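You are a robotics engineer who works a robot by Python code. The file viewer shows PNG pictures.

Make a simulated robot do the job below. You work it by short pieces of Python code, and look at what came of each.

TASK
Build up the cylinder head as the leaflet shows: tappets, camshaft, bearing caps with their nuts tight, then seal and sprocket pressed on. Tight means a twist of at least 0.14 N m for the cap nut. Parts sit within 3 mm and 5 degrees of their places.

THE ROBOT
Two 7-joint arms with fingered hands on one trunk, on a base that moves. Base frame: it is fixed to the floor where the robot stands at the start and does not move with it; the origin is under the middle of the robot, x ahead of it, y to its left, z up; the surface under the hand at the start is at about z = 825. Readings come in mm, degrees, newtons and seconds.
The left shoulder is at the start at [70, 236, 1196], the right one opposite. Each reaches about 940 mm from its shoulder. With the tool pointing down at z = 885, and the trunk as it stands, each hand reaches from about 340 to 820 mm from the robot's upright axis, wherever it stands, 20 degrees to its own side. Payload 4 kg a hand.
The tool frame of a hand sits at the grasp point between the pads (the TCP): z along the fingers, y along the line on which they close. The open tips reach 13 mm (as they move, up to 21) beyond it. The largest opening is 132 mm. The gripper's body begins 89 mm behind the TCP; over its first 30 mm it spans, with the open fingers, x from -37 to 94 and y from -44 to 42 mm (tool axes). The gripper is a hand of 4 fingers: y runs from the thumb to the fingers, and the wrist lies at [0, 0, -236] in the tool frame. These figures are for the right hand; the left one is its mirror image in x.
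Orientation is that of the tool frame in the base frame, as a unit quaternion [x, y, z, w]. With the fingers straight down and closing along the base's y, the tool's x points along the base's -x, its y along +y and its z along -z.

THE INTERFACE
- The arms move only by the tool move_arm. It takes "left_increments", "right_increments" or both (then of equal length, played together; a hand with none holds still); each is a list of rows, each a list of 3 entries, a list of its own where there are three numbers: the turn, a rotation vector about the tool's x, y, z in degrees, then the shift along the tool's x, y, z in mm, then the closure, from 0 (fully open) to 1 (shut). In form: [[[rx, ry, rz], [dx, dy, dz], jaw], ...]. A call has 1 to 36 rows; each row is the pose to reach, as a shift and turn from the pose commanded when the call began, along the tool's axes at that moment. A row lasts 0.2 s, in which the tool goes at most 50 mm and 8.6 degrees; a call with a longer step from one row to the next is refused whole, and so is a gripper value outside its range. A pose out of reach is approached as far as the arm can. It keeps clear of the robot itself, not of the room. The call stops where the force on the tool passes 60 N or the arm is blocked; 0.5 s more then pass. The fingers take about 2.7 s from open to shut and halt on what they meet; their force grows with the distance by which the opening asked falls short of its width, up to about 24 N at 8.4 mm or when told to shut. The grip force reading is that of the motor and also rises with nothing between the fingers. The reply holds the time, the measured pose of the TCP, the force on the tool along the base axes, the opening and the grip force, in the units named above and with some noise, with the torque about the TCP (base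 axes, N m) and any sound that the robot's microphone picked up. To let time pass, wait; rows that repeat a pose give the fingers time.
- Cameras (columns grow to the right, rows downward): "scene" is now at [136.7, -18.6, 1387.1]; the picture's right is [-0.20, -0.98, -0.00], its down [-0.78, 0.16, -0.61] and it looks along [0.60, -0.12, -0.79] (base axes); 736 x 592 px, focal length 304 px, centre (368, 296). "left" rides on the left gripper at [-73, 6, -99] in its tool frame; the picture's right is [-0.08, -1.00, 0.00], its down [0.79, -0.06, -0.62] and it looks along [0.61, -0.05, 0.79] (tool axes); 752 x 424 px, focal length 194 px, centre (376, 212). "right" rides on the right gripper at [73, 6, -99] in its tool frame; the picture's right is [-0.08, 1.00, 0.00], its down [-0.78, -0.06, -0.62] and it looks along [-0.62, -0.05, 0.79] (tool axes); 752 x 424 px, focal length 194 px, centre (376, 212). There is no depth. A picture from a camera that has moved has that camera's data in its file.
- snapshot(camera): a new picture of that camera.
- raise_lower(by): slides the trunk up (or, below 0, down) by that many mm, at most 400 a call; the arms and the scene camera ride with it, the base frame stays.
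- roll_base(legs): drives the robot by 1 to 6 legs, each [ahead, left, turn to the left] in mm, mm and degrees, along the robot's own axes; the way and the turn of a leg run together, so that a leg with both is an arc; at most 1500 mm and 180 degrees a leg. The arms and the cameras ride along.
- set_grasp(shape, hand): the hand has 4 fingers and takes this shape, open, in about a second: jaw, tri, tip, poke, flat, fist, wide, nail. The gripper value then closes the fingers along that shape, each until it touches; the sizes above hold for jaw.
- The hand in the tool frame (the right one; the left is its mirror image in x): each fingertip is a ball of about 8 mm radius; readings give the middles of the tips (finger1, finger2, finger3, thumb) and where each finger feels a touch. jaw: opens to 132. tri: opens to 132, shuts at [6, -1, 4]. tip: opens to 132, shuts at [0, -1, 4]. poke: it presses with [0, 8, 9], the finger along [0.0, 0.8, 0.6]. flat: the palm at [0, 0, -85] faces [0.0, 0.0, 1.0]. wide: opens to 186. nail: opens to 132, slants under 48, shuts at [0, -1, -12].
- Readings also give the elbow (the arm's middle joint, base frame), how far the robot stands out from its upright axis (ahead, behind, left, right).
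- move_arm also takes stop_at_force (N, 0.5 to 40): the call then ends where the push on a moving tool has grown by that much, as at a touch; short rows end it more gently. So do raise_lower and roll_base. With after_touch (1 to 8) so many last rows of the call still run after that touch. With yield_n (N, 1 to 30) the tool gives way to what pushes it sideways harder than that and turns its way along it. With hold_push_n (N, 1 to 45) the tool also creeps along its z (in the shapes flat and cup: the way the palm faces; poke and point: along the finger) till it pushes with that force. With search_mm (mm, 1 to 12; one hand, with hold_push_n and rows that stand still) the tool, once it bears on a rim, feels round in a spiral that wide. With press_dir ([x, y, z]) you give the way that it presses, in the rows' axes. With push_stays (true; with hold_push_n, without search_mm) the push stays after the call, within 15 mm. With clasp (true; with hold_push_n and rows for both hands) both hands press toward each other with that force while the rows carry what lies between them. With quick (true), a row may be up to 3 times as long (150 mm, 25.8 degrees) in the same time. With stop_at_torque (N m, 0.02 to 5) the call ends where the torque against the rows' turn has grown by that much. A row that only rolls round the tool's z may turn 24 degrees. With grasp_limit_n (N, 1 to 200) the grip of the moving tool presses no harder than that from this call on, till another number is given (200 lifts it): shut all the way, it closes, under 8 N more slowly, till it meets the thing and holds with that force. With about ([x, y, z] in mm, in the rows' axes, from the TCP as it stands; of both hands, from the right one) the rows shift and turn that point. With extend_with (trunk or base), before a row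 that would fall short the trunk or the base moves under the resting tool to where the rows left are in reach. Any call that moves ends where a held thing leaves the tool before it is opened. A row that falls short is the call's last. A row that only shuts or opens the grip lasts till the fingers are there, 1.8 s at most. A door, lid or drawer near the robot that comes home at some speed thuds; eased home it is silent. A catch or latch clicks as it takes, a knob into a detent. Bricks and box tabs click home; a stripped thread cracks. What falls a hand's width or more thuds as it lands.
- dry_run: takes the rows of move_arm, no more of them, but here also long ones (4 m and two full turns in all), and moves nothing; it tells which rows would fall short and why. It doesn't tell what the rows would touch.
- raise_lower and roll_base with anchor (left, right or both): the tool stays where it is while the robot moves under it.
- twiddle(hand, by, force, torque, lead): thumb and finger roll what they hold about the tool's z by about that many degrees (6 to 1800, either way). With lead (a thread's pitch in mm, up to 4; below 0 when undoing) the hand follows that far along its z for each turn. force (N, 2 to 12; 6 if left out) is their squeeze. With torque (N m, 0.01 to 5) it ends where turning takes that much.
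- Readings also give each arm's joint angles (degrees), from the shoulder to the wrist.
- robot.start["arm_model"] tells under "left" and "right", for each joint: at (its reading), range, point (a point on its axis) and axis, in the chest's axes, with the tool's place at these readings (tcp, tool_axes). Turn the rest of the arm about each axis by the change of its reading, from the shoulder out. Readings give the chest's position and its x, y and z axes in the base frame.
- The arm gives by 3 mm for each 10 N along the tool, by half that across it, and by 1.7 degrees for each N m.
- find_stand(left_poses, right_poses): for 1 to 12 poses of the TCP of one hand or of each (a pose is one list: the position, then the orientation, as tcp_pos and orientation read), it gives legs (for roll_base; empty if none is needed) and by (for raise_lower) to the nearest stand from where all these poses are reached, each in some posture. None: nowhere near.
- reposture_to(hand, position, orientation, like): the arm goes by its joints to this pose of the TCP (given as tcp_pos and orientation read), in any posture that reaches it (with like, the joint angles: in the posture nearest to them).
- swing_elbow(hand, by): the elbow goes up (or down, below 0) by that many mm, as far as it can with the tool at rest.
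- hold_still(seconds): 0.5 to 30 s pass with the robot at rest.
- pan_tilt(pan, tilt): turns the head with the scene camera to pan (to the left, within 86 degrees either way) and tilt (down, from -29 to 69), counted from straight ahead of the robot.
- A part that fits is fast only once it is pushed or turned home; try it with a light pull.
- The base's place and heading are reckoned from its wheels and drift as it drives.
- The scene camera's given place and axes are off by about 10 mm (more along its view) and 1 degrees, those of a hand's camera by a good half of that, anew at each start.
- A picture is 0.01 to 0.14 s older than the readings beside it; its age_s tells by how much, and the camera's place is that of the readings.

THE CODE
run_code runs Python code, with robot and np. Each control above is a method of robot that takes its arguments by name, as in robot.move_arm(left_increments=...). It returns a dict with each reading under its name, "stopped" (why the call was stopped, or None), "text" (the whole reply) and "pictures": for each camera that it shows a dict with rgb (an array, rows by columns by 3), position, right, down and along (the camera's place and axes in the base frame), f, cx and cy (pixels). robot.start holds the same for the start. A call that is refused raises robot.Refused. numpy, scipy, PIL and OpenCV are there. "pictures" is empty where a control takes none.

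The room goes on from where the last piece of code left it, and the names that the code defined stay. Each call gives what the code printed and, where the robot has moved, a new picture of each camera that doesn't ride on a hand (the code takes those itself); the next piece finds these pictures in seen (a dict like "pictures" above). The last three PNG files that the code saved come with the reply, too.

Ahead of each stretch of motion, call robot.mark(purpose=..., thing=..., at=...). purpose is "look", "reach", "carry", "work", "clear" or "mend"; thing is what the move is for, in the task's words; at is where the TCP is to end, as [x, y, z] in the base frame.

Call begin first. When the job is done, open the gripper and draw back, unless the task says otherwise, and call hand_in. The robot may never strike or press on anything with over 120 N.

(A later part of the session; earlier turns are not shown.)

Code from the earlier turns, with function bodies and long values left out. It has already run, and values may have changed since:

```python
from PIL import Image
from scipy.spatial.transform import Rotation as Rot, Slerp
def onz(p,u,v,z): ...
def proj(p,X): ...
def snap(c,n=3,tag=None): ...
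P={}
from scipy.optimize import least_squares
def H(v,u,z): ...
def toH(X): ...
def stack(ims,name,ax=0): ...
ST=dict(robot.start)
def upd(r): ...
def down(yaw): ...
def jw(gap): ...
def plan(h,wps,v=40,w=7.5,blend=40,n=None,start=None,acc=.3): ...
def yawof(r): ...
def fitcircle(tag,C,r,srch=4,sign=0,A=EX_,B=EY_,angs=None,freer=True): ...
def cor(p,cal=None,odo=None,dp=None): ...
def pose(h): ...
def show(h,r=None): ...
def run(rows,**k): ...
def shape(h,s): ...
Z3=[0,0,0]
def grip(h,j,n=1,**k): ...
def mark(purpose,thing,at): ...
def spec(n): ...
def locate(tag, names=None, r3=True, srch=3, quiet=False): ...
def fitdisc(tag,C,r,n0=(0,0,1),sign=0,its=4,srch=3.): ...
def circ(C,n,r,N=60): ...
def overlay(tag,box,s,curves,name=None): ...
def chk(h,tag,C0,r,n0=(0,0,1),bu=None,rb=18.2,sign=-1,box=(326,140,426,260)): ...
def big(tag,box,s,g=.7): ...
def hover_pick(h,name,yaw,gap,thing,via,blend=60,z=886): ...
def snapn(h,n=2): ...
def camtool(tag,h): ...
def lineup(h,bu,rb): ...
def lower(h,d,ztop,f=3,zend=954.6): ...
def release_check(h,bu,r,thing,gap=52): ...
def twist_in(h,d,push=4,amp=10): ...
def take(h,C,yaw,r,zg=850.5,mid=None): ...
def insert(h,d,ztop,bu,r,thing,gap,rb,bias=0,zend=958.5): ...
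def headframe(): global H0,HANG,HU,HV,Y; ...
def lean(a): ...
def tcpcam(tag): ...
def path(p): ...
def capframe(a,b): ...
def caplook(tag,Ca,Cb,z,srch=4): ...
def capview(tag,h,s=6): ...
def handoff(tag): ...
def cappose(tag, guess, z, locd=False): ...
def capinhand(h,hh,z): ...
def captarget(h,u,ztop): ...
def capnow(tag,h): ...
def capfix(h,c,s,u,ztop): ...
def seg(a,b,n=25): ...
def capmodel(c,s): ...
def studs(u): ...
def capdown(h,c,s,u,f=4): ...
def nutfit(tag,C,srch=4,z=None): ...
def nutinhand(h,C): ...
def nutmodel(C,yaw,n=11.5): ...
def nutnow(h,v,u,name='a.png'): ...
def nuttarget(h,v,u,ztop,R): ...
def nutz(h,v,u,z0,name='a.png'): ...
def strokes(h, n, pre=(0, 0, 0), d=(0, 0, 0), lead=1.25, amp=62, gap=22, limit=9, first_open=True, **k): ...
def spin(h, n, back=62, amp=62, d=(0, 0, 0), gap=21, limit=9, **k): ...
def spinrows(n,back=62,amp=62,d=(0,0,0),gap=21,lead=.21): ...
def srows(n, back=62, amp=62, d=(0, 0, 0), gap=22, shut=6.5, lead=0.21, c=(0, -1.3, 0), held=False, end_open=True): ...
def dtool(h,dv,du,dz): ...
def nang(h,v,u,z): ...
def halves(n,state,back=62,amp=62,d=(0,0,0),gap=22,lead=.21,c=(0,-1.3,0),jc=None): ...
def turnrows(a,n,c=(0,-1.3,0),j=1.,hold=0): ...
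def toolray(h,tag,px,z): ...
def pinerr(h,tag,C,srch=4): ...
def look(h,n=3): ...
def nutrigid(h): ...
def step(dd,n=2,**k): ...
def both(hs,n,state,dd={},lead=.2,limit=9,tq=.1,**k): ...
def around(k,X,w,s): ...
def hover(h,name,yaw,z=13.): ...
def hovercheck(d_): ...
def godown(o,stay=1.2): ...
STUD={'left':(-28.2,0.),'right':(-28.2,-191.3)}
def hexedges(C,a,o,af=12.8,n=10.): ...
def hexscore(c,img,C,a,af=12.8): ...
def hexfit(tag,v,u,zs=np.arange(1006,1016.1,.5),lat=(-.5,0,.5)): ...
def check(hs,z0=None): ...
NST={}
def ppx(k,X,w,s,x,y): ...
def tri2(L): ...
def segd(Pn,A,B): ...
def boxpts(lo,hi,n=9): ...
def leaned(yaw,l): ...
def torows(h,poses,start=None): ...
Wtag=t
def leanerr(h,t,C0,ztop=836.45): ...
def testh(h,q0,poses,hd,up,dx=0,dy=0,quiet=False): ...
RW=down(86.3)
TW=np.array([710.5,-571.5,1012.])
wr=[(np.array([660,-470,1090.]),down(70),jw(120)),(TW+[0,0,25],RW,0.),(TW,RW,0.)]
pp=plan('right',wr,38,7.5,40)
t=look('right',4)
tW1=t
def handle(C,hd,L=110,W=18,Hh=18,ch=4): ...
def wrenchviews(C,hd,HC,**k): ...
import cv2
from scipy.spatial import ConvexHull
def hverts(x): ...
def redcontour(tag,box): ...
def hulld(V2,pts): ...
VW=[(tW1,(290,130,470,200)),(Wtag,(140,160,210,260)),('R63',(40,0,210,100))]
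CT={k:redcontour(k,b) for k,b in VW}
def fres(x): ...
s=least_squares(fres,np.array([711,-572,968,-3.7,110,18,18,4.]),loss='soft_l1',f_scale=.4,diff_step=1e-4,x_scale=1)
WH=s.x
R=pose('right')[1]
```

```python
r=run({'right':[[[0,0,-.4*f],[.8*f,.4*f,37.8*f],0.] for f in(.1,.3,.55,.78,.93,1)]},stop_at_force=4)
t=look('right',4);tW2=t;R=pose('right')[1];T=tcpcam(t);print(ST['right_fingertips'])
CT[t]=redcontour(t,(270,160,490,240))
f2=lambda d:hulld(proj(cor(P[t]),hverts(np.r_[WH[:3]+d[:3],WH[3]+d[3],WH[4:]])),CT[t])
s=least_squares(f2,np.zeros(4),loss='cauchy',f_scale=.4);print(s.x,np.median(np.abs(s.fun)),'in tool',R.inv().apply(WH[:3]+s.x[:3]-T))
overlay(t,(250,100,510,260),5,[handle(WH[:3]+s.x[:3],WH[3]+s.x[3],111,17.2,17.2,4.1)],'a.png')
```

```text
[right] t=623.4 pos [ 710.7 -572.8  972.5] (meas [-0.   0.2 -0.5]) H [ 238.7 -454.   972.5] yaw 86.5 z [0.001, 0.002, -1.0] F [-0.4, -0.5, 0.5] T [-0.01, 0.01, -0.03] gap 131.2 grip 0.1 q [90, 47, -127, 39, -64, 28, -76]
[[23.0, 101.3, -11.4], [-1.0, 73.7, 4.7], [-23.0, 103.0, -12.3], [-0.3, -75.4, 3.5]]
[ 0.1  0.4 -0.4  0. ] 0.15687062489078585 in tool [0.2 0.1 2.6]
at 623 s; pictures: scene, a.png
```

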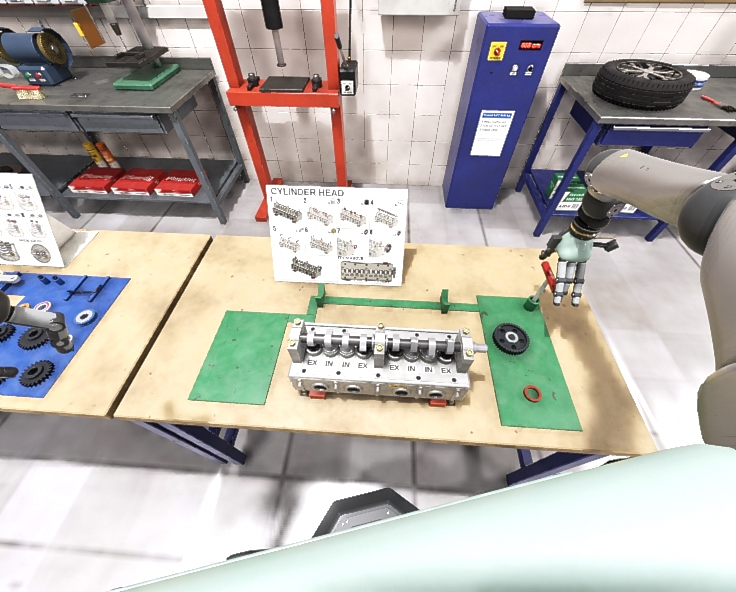

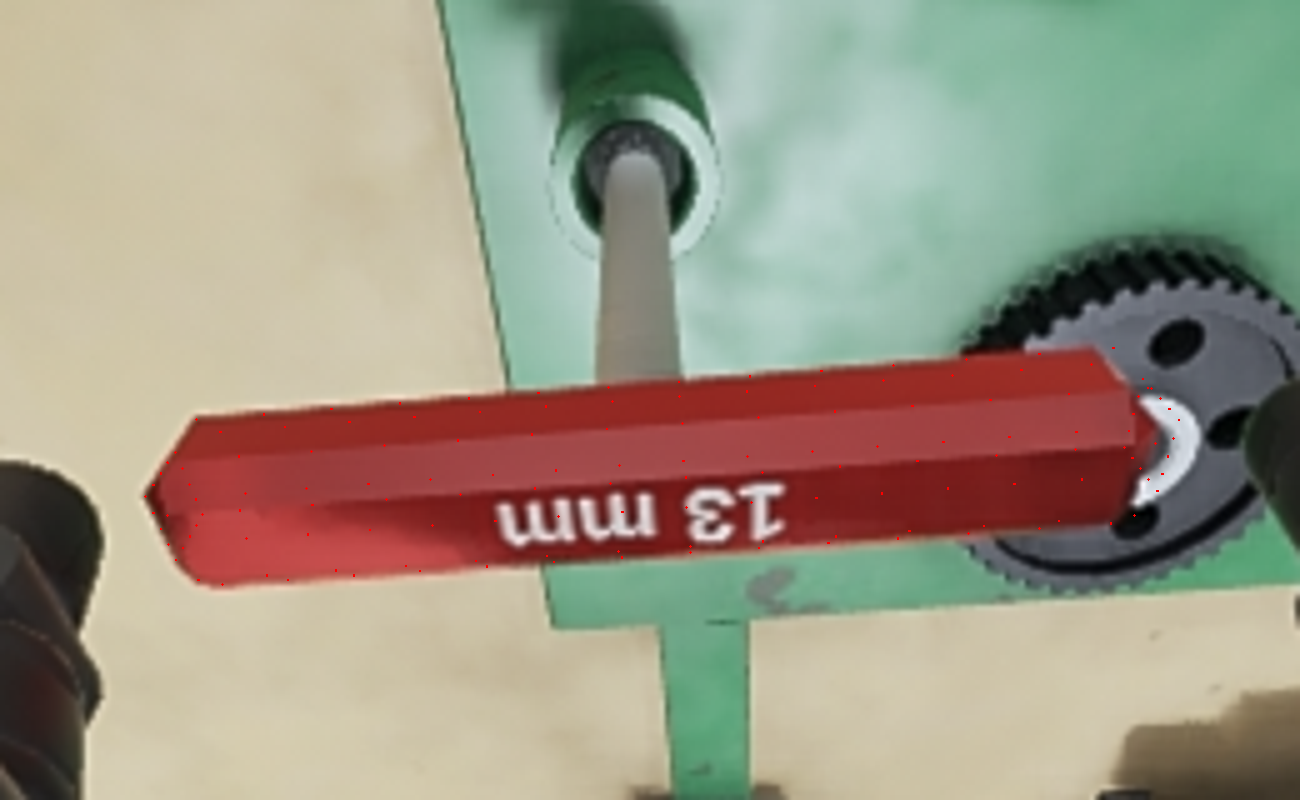

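```python
r=run({'right':[[Z3,[1.1,-.5,.6],0.]]+[[Z3,[1.1,-.5,.6],1.]]*3},grasp_limit_n=20)
t=look('right',4);tW3=t;R=pose('right')[1];T=tcpcam(t);print(ST['right_fingertips'])
CT[t]=redcontour(t,(270,160,490,240))
f2=lambda d:hulld(proj(cor(P[t]),hverts(np.r_[WH[:3]+d[:3],WH[3]+d[3],WH[4:]])),CT[t])
s=least_squares(f2,np.zeros(4),loss='cauchy',f_scale=.4);print(s.x,np.median(np.abs(s.fun)),'in tool',R.inv().apply(WH[:3]+s.x[:3]-T))
overlay(t,(250,100,510,260),5,[handle(WH[:3]+s.x[:3],WH[3]+s.x[3],111,17.2,17.2,4.1)],'a.png');WHOME=(pose('right')[0].copy(),pose('right')[1])
```

```text
[right] t=625.8 pos [ 710.8 -573.6  971.6] (meas [-0.3  0.3 -0.4]) H [ 238.8 -454.8  971.6] yaw 86.5 z [0.001, 0.002, -1.0] F [-0.8, -0.8, 0.4] T [0.01, 0.02, -0.01] gap 102.3 grip 20.2 q [90, 47, -127, 39, -64, 28, -76]
   > left_mean force: [-0.17, 0.17, 0.04]
   > right_mean force: [0.02, 0.24, 0.2]
   > right_touch: [-, [-0.5, 52.5, 4.9], -, [0.0, -56.6, 1.3]]
[[22.6, 83.4, 0.7], [-0.5, 57.9, 5.1], [-22.9, 82.9, 1.8], [-0.1, -63.9, 3.9]]
[ 0.5  0.3 -1.2 -0.1] 0.1937670992389684 in tool [-1.3 -1.7  3. ]
at 626 s; pictures: scene, a.png
```

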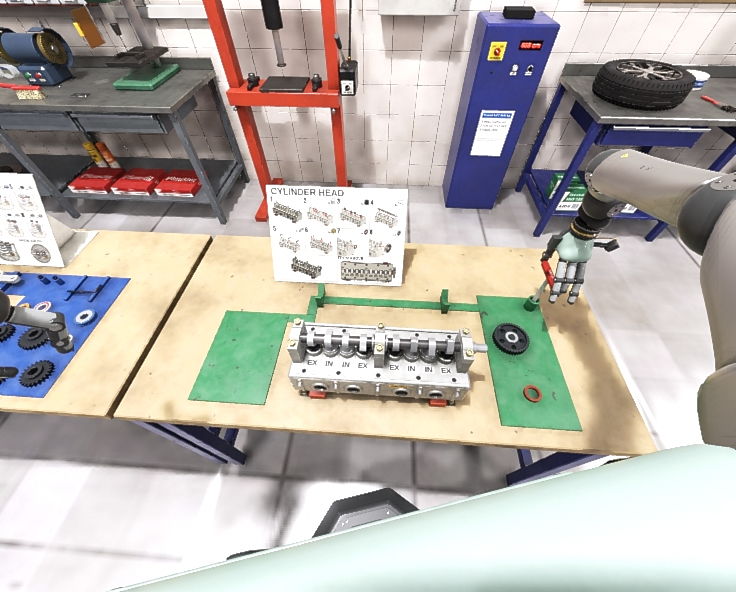

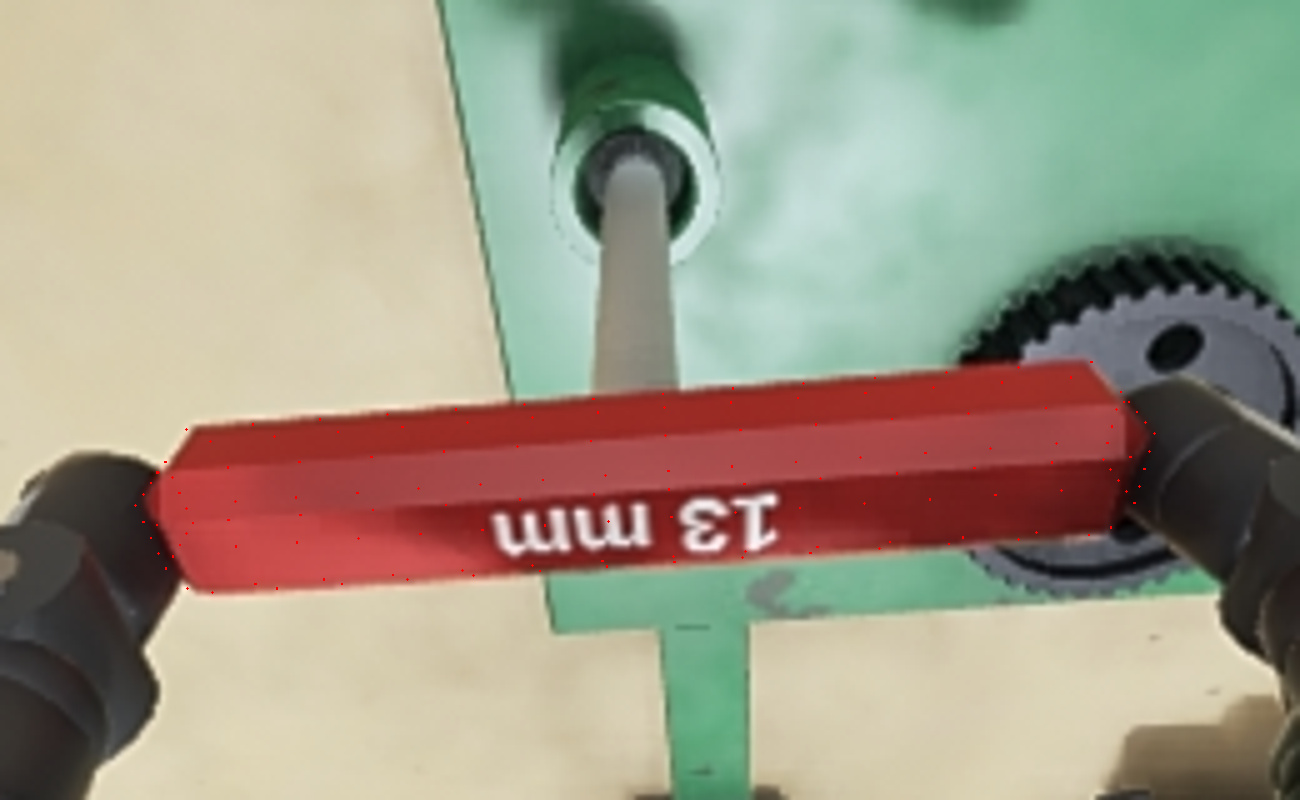

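```python
mark('carry','socket wrench',H(28.2,-191.3,1165))
r=run({'right':[[Z3,[0,0,-z],1.] for z in(3,10,22,36,48,54)]},stop_at_force=8)
t=look('right',6);tW4=t;snap('scene',6,'Sw2');print(ST['right_fingertips'])
a=Image.fromarray(P[t]['rgb']).crop((336,90,416,210)).resize((720,1080),Image.BICUBIC)
b=around('Sw2',[711,-572,940],45,12)
stack([a,b],'a.png',1)
```

```text
[right] t=628.4 pos [ 709.9 -574.1 1026.8] (meas [-0.8 -0.5  1.2]) H [ 237.9 -455.4 1026.8] yaw 86.4 z [0.001, 0.001, -1.0] F [0.1, -0.5, -2.1] T [0.0, 0.02, -0.02] gap 105.8 grip 19.9 q [98, 50, -127, 44, -71, 26, -78]
   > right_touch: [-, [0.2, 52.4, 5.7], -, [0.2, -57.3, 1.9]]
[[23.3, 78.8, 3.2], [0.9, 57.3, 5.6], [-23.2, 80.8, 3.2], [-0.1, -63.9, 3.9]]
at 628 s; pictures: scene, a.png
```

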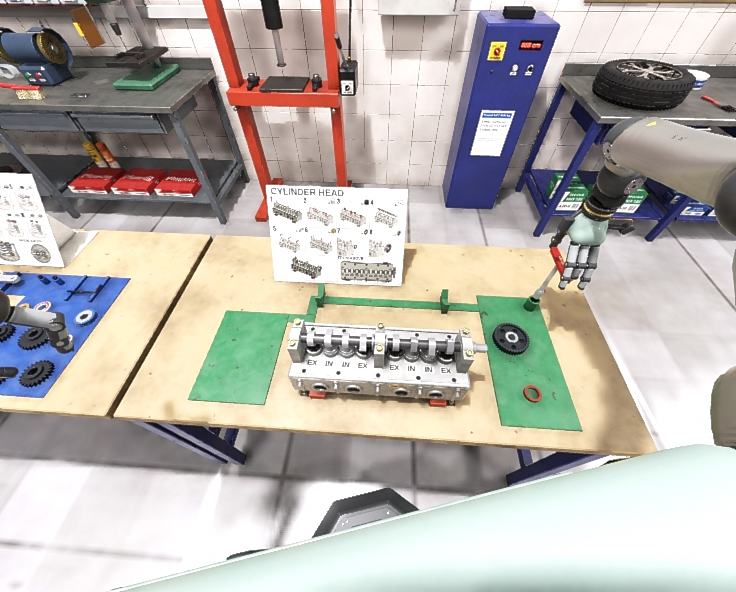

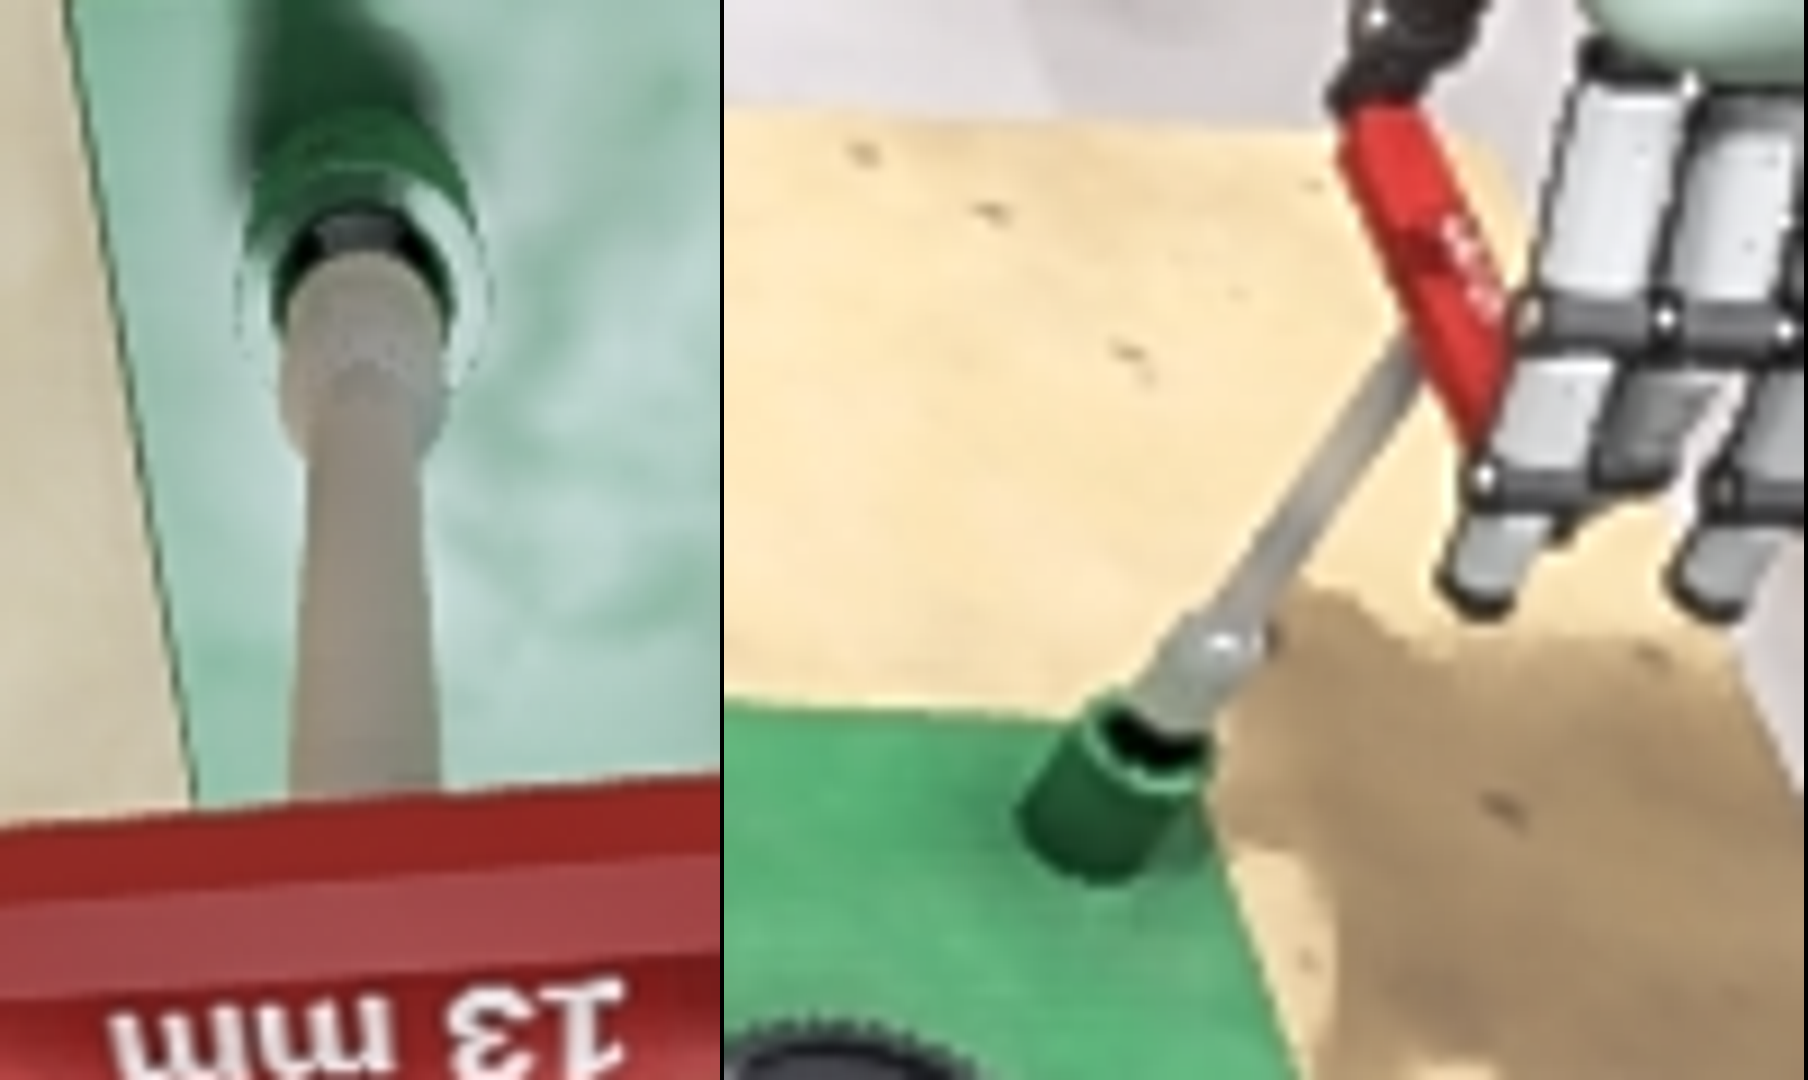

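```python
R=pose('right')[1];T=tcpcam(tW4)
def sockmodel(B,r=10.4,n=25,up=np.array([0,0,1.])): return [circ(B,up,r,36),circ(B+up*n,up,r,36)]
ims=[]
for zb in(880,884,888):
    c=cor(P[tW4]);top=onz(c,336+362/9,90+249/9,zb);w=top-c['position'];w[2]=0;w/=np.linalg.norm(w);B=top+w*10.4
    print(zb,B,R.inv().apply(B-T))
    u,v=proj(cor(P['Sw2']),B[None])[0];box=(int(u)-15,int(v)-22,int(u)+15,int(v)+18)
    ims.append(overlay('Sw2',box,16,sockmodel(B)+[circ(np.array([712.3,-572.2,866]),(0,0,1),16,30)]))
stack(ims,'b.png',1)
overlay(tW4,(356,100,396,150),20,sockmodel(B-[0,0,0]),'a.png')
```

```text
880 [ 712.9 -570.2  880. ] [ -2.   -0.8 144.8]
884 [ 712.8 -571.1  884. ] [ -1.1  -0.8 140.8]
888 [ 712.7 -572.   888. ] [ -0.2  -0.7 136.8]
at 628 s; pictures: b.png, a.png
```

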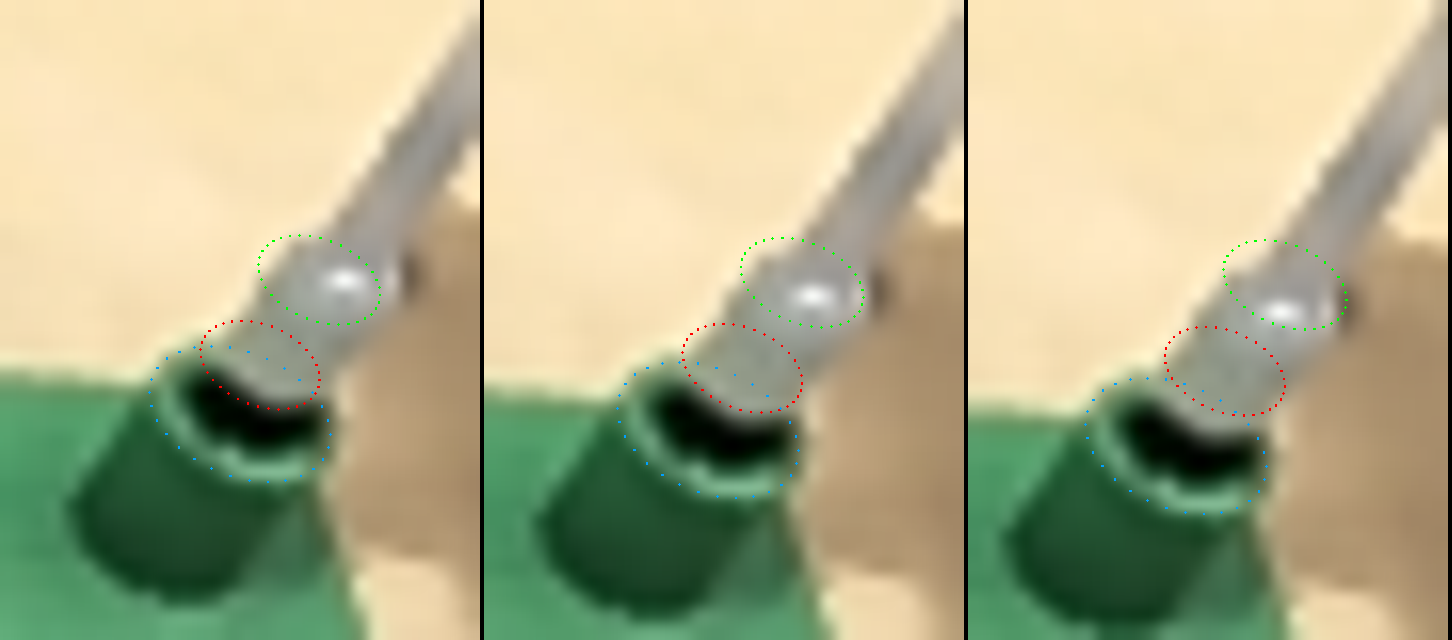

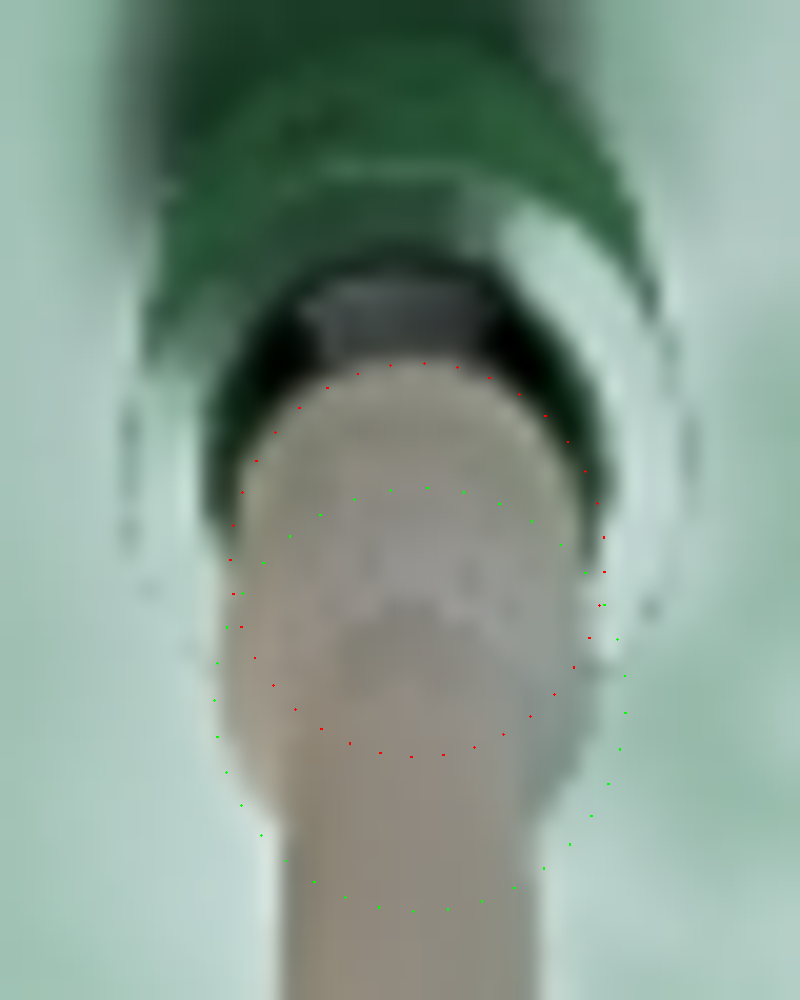

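```python
def sockfit(t,B,srch=2.):
    c=cor(P[t]);w=c['position']-B;a0=np.degrees(np.arctan2(w[1],w[0]))
    return fitcircle(t,B,9.9,srch,0,angs=a0+np.arange(-88,88.1,5.5),freer=False)
B,rr,e,m=sockfit(tW4,np.array([712.7,-571,881.7]));SOCK=R.inv().apply(B-T);print(SOCK,rr,e,m);SOCK0=SOCK.copy()
TOFF=pose('right')[0]-T;print(TOFF)
def socktarget(v,u,zm,R): return H(v,u,zm)-R.apply(SOCK)+[0,0,1.8]
STUD['right']=(28.2,191.6);RR=down(95);TR=socktarget(28.2,191.6,1018,RR);p=pose('right')[0]
wr=[(p+[-25,35,75],down(87),None),(np.array([600,-400,1190.]),down(89),None),(TR+[5,-60,32],RR,None),(TR,RR,None)]
pp=plan('right',wr,38,7.5,40);print(len(pp),robot.dry_run(right_increments=torows('right',pp+[(TR-[0,0,20],down(0),0)][:36-len(pp)]))['text'].split('\n')[0])
for p_,R_,_ in pp[::2]: print(np.round(toH(p_+R_.apply(SOCK))),end=' ')
```

```text
[ -0.7  -1.4 143.1] 9.902402443625583 0.3803853116515299 141.1980531552356
[-1.8 -1.8  2. ]
24 every row is in reach
[ 238. -452.  889.] [ 222. -433.  931.] [ 191. -391.  979.] [ 154. -338. 1013.] [ 121. -282. 1043.] [ 104. -212. 1048.] [  90. -141. 1049.] [  76.  -69. 1049.] [  62.    2. 1050.] [  48.   73. 1051.] [  35.  143. 1044.] [  29.  186. 1023.]
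at 628 s; pictures: scene
```

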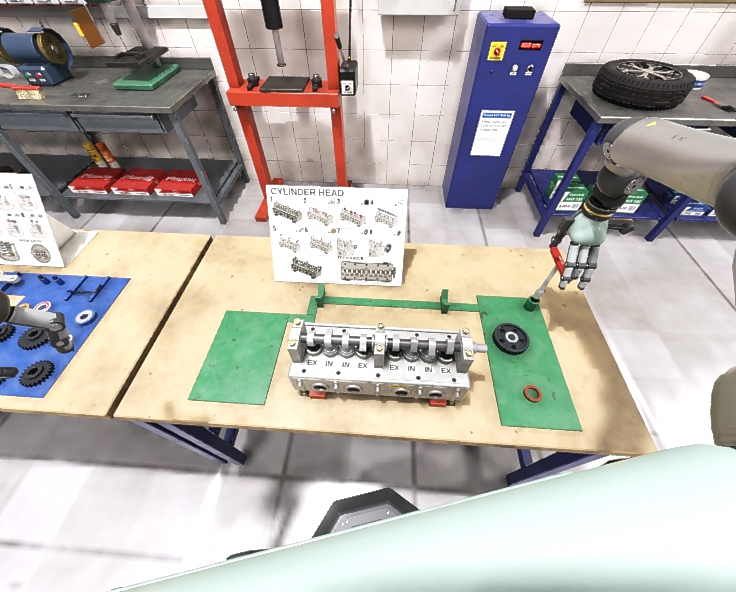

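```python
mark('carry','socket wrench',TR)
r=run({'right':torows('right',pp)})
def socknow(name='a.png',fit=True,zn=1007.7):
    global SOCK
    h='right';v,u=STUD[h];t=snapn(h,5);locate(t,quiet=False);R=pose(h)[1];T=tcpcam(t);g=T+R.apply(SOCK)
    B,rr,e,m=sockfit(t,g,2.);print('mouth rigid',toH(g),'fitted',toH(B),'fit',round(e,2),round(m),'to go',np.round(np.array([v,u])-toH(B)[:2],1),'in tool',R.inv().apply(B-T))
    px=proj(cor(P[t]),g[None])[0];box=(int(px[0])-25,int(px[1])-28,int(px[0])+25,int(px[1])+22)
    a=NST.get((v,round(u)),(zn,0))
    overlay(t,box,16,[circ(B,(0,0,1),9.9,36),nutmodel(H(v,u,a[0]),a[1]+30,10)[0],circ(H(v,u,997.6),(0,0,1),9.9,24)],name);return toH(g),toH(B),t
NST[(28.2,192)]=(1007.7,58)
g,B,t=socknow();Image.fromarray(P[t]['rgb']).save('b.png')
```

```text
[right] t=634.3 pos [ 538.7   84.2 1162.9] (meas [-0.6  0.5 -0.1]) H [  26.3  191.2 1162.9] yaw -265.0 z [-0.001, -0.0, -1.0] F [0.6, 0.0, -2.2] T [-0.01, -0.02, -0.01] gap 105.9 grip 20.0 q [116, -7, -115, 74, -70, 32, -2]
   > right_touch: [-, [0.4, 52.0, 4.6], -, [-0.5, -58.1, 2.1]]
locate R246 ['F1', 'F2', 'N1', 'N2'] shift [-1.4 -1.2 -0.4] rot [0.13, 0.04, 0.09] rms 0.05
mouth rigid [  26.6  191.3 1017.7] fitted [  27.7  190.6 1017.7] fit 0.34 53 to go [0.5 1. ] in tool [  0.2  -2.3 143.1]
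at 634 s; pictures: scene, a.png, b.png
```

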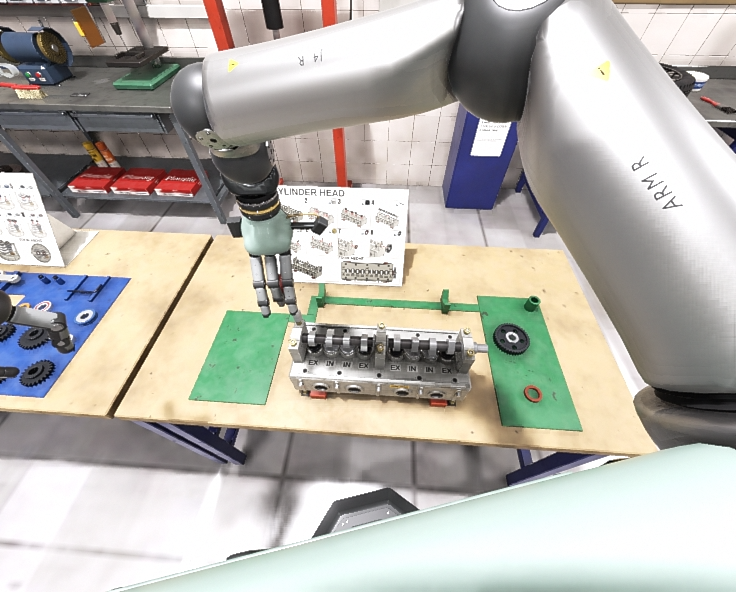

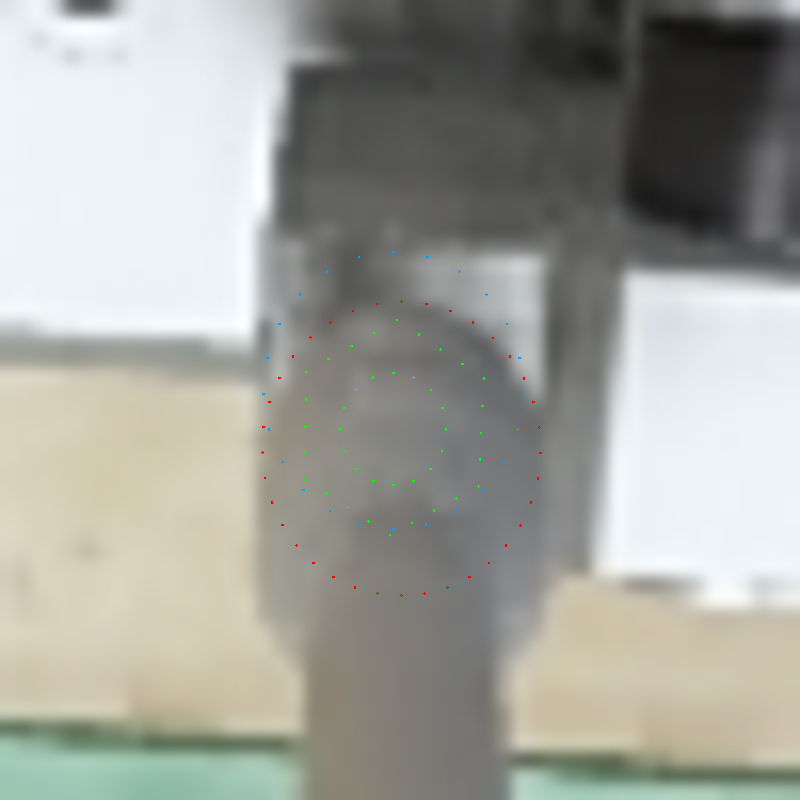

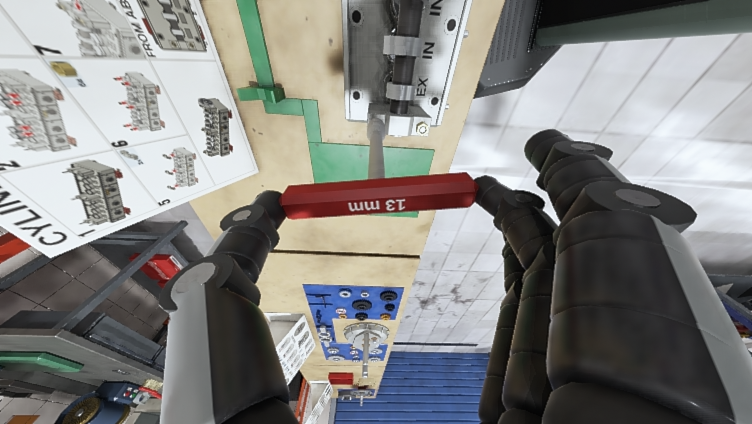

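```python
def camR(c): return np.stack([c['right'],c['down'],c['along']],1)
c=cor(P[tW4]);B0=sockfit(tW4,np.array([712.7,-571,881.7]))[0];SOCKC=camR(c).T@(B0-c['position']);print(proj(c,B0[None]))
def socknow(name='a.png'):
    h='right';v,u=STUD[h];t=snapn(h,5);locate(t,quiet=True);c=cor(P[t]);g=c['position']+camR(c)@SOCKC
    B,rr,e,m=sockfit(t,g,1.5);print('mouth',toH(g),'to go',np.round(np.array([v,u])-toH(g)[:2],1),'| fitted',toH(B),round(e,2),round(m),'px',proj(c,B[None])[0])
    px=proj(c,g[None])[0];box=(int(px[0])-25,int(px[1])-24,int(px[0])+25,int(px[1])+46)
    a=NST.get((v,round(u)),(1008,0))
    im=overlay(t,box,11,[circ(g,(0,0,1),9.9,36),nutmodel(H(v,u,a[0]),a[1]+30,10)[0],circ(H(v,u,997.6),(0,0,1),9.9,24)])
    stack([im,Image.fromarray(P[tW4]['rgb']).crop(box).resize(im.size,Image.BICUBIC)],name,1);return toH(g),toH(B),t
g,B,t=socknow()
```

```text
[[375.8 126.7]]
mouth [  27.4  190.5 1017.4] to go [0.8 1.1] | fitted [  27.6  190.7 1017.4] 0.34 59 px [375.6 126.8]
at 634 s; pictures: a.png
```

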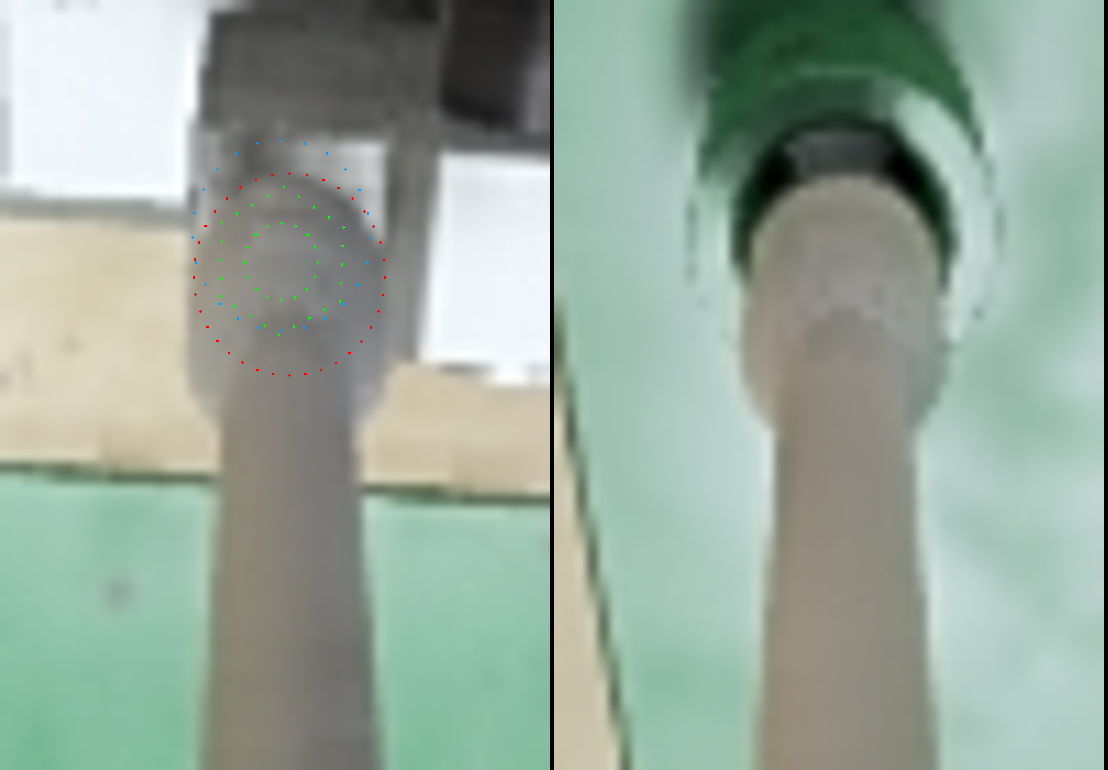

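```python
h='right';CW=np.array([.2,-1.6,0])
def wrows(a,d,n,hold=0,c=None):
    c=CW if c is None else c;rows=[]
    for i in list(range(1,n+1))+[n]*hold:
        f=i/n;Rr=Rot.from_euler('z',a*f,degrees=True);rows.append([[0,0,a*f],(c-Rr.apply(c)+np.array(d)*f).tolist(),1.])
    return rows
mark('work','cap nut',H(28.2,191.6,1144))
r=run({h:wrows(7,dtool(h,.7,1.,-7),3)})
g,B,t=socknow();e=np.array(STUD[h])-(g+B)[:2]/2
if np.abs(e).max()<1.5:
    d=dtool(h,e[0]*.8,e[1]*.8,0);zz=g[2]-1000
    r=run({h:[[Z3,[d[0],d[1],zz*f],1.] for f in(.06,.2,.35,.5,.65,.8,1)]},stop_at_force=3)
    g,B,t=socknow()
```

```text
[right] t=635.4 pos [ 538.9   85.6 1155.9] (meas [-0.6  0.2  0.1]) H [  26.4  192.5 1155.9] yaw 88.3 z [-0.003, -0.001, -1.0] F [-0.4, -0.9, -2.0] T [-0.01, 0.02, 0.01] gap 105.9 grip 20.0 q [115, -7, -114, 73, -71, 32, 4]
   > right_touch: [-, [0.3, 51.6, 5.8], -, [-0.1, -58.0, 2.3]]
mouth [  27.8  191.1 1011.1] to go [0.4 0.5] | fitted [  28.5  190.9 1011.1] 0.41 94 px [375.2 126.6]
[right] t=636.8 pos [ 539.6   85.7 1151.6] (meas [0. 0. 0.]) H [  27.1  192.7 1151.6] yaw 88.7 z [-0.004, -0.001, -1.0] F [0.5, -0.4, -0.1] T [-0.02, 0.0, 0.03] gap 105.8 grip 19.8 q [114, -7, -114, 73, -71, 31, 4]
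   > right_touch: [-, [-0.5, 52.9, 5.0], -, [0.2, -57.0, 2.0]]
   > stopped in row 5 (right hand): the force on the tool changed by as much as was asked; the commanded pose now lies on the row's line, as far along as the tool got
   STOPPED stopped in row 5 (right hand): the force on the tool changed by as much as was asked; the commanded pose now lies on the row's line, as far along as the tool got
mouth [  27.7  191.4 1007.8] to go [0.5 0.2] | fitted [  28.5  188.5 1007.8] 0.33 65 px [375.  124.1]
at 637 s; pictures: scene, a.png
```

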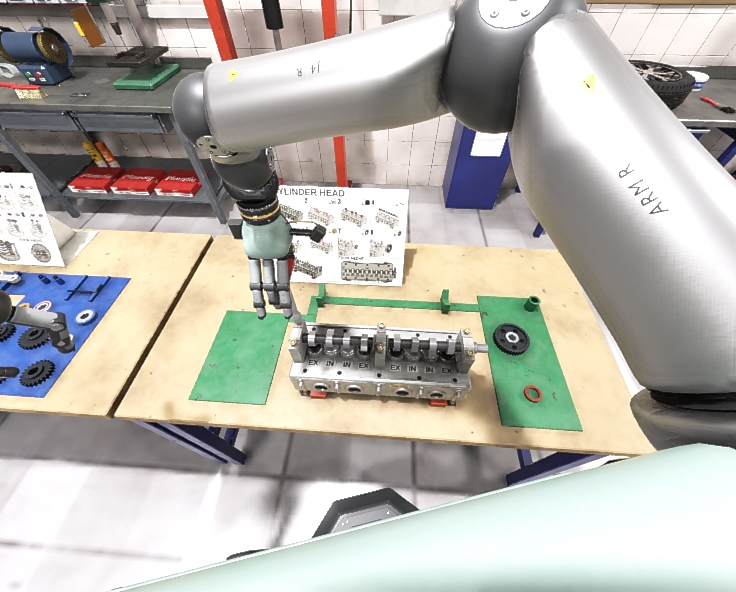

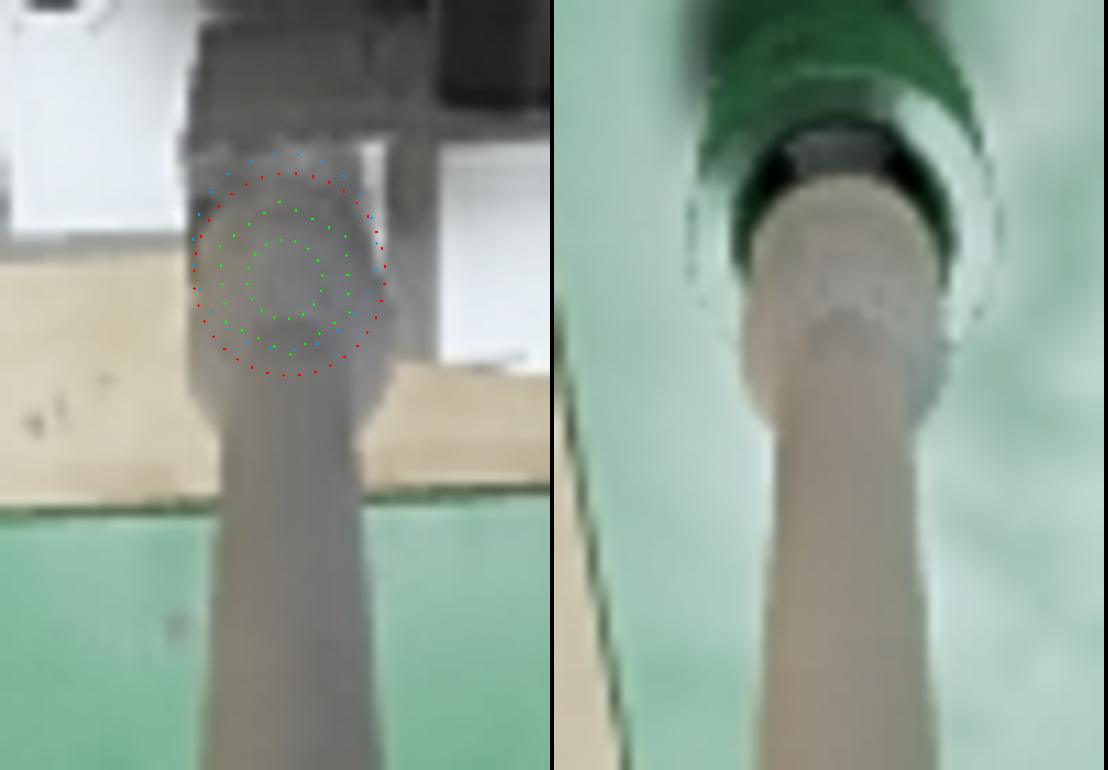

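```python
r=run({h:wrows(30.5,(0,0,0),6,hold=5)},hold_push_n=3,stop_at_torque=.12)
g,B,t=socknow()
```

```text
[right] t=639.3 pos [ 538.5   86.2 1145.9] (meas [0. 0. 0.]) H [  26.   193.1 1145.9] yaw 58.0 z [-0.005, -0.003, -1.0] F [0.1, 0.6, -1.3] T [0.01, -0.01, 0.0] gap 105.8 grip 19.9 q [110, -6, -109, 71, -76, 26, 31]
   > left_mean force: [0.12, 0.04, -0.28]
   > right_mean force: [0.51, -0.24, -1.74]
   > right_touch: [-, [-0.1, 51.8, 5.6], -, [0.8, -57.9, 1.5]]
mouth [  27.   190.9 1001. ] to go [1.2 0.7] | fitted [  26.5  189.6 1001. ] 0.45 62 px [375.6 125.4]
at 639 s; pictures: scene, a.png
```

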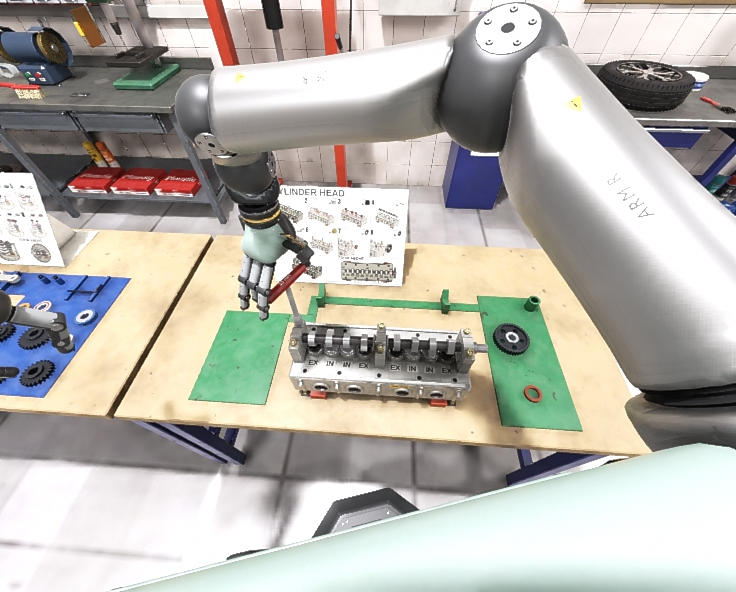

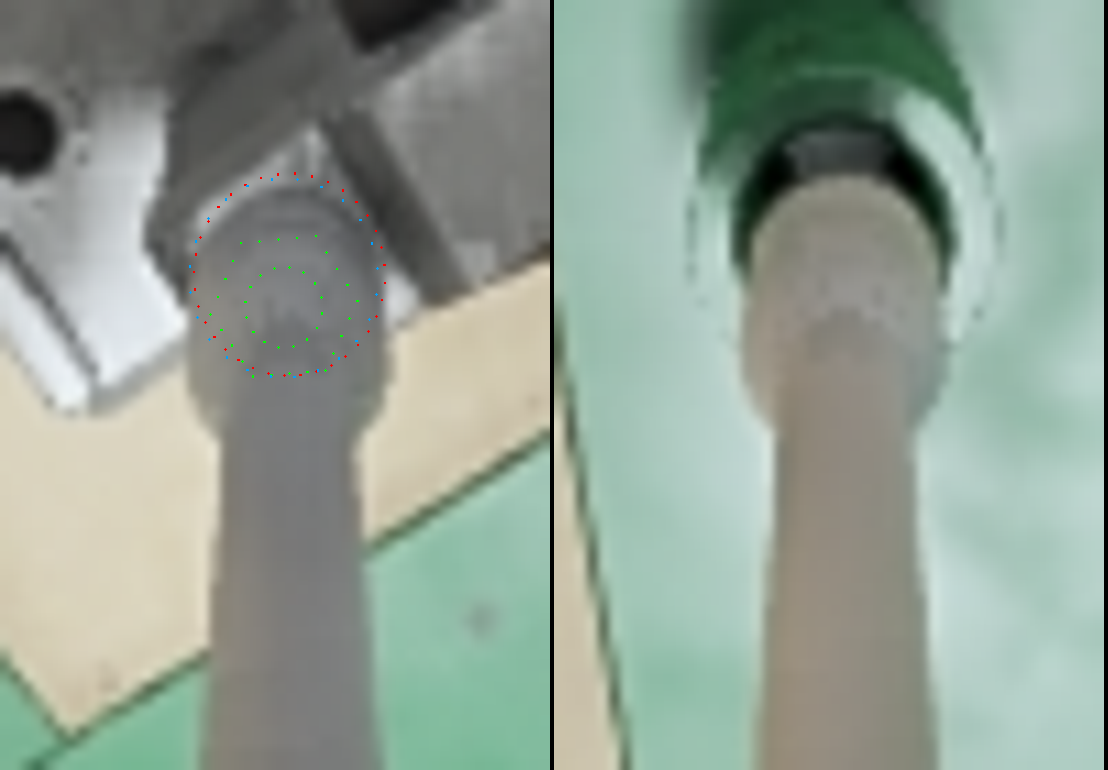

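```python
d=dtool(h,.6,.3,-2)
rows=[[Z3,(d*.5).tolist(),1.],[Z3,d.tolist(),1.]]+[[rv,(np.array(s_)+d).tolist(),j_] for rv,s_,j_ in wrows(50,(0,0,0),20)]
y0=yawof(pose(h)[1]);r=run({h:rows},stop_at_torque=.2);print('turned',y0-yawof(pose(h)[1]),ST['right_fingertips'])
g,B,t=socknow()
```

```text
[right] t=640.9 pos [ 538.5   86.9 1144.2] (meas [0. 0. 0.]) H [  25.9  193.8 1144.2] yaw 51.1 z [-0.005, -0.004, -1.0] F [0.0, 0.0, -0.5] T [-0.01, 0.02, 0.06] gap 105.9 grip 20.1 q [113, -7, -114, 72, -71, 30, 41]
   > right_touch: [-, [-0.2, 52.8, 5.4], -, [-0.1, -56.8, 1.3]]
   > stopped in row 6 (right hand): the torque grew by the amount asked; the commanded pose is now the measured one
   STOPPED stopped in row 6 (right hand): the torque grew by the amount asked; the commanded pose is now the measured one
turned 6.918192464270334 [[23.3, 78.8, 3.2], [0.9, 57.3, 5.6], [-23.2, 80.8, 3.2], [0.2, -62.9, 4.4]]
mouth [ 27.  190.9 999.9] to go [1.2 0.7] | fitted [ 26.7 189.9 999.9] 0.38 46 px [375.5 125.8]
at 641 s; pictures: scene, a.png
```

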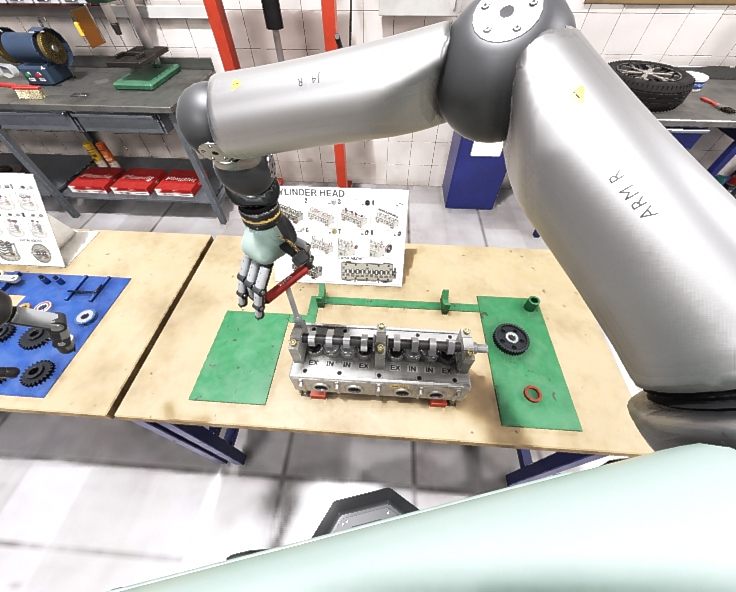

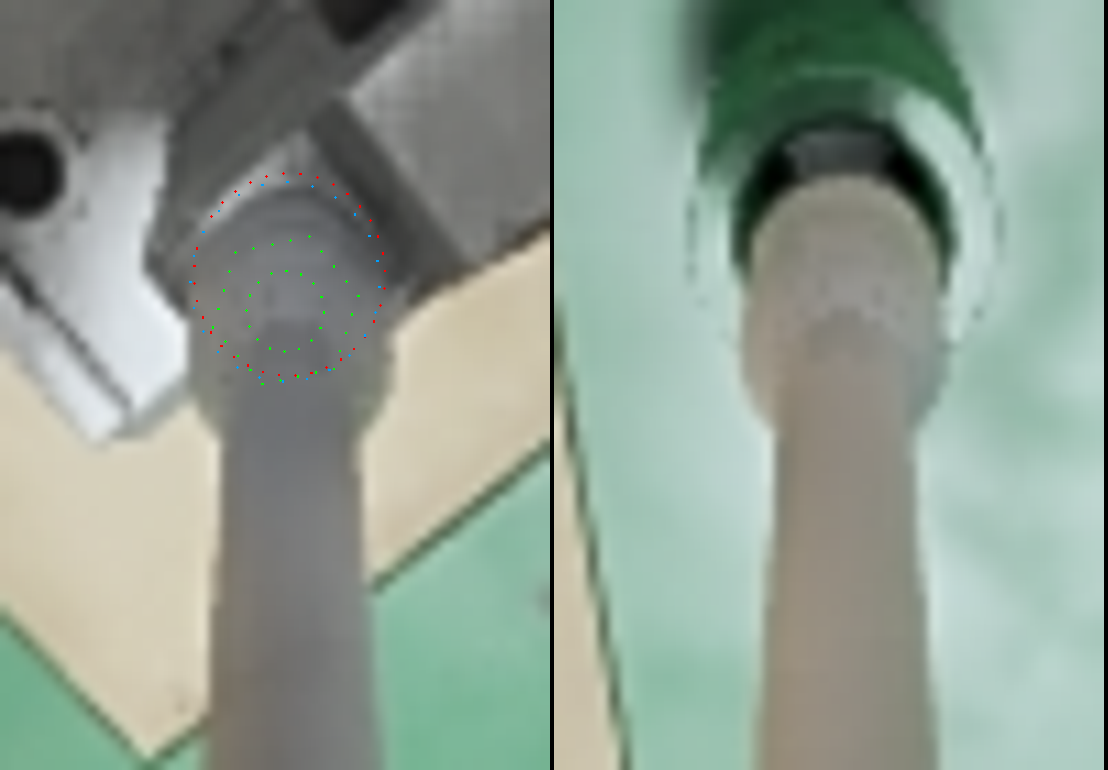

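```python
y0=yawof(pose(h)[1]);r=run({h:wrows(3,(0,0,0),2,hold=2)},stop_at_torque=.3);print('turned',y0-yawof(pose(h)[1]),ST['right_ft_torque'])
```

```text
[right] t=642.1 pos [ 538.6   86.7 1143.6] (meas [0. 0. 0.]) H [  26.1  193.6 1143.6] yaw 48.4 z [-0.0, -0.004, -1.0] F [-0.1, 0.6, -0.5] T [0.03, 0.03, 0.23] gap 105.9 grip 20.2 q [113, -7, -113, 72, -72, 29, 43]
   > left_mean force: [0.07, 0.02, 0.05]
   > right_mean force: [-0.19, -0.35, -0.61]
   > right_touch: [-, [0.6, 52.1, 5.3], -, [-0.5, -57.7, 2.3]]
turned 2.6653562060933496 [0.03, 0.03, 0.23]
at 642 s; pictures: scene
```

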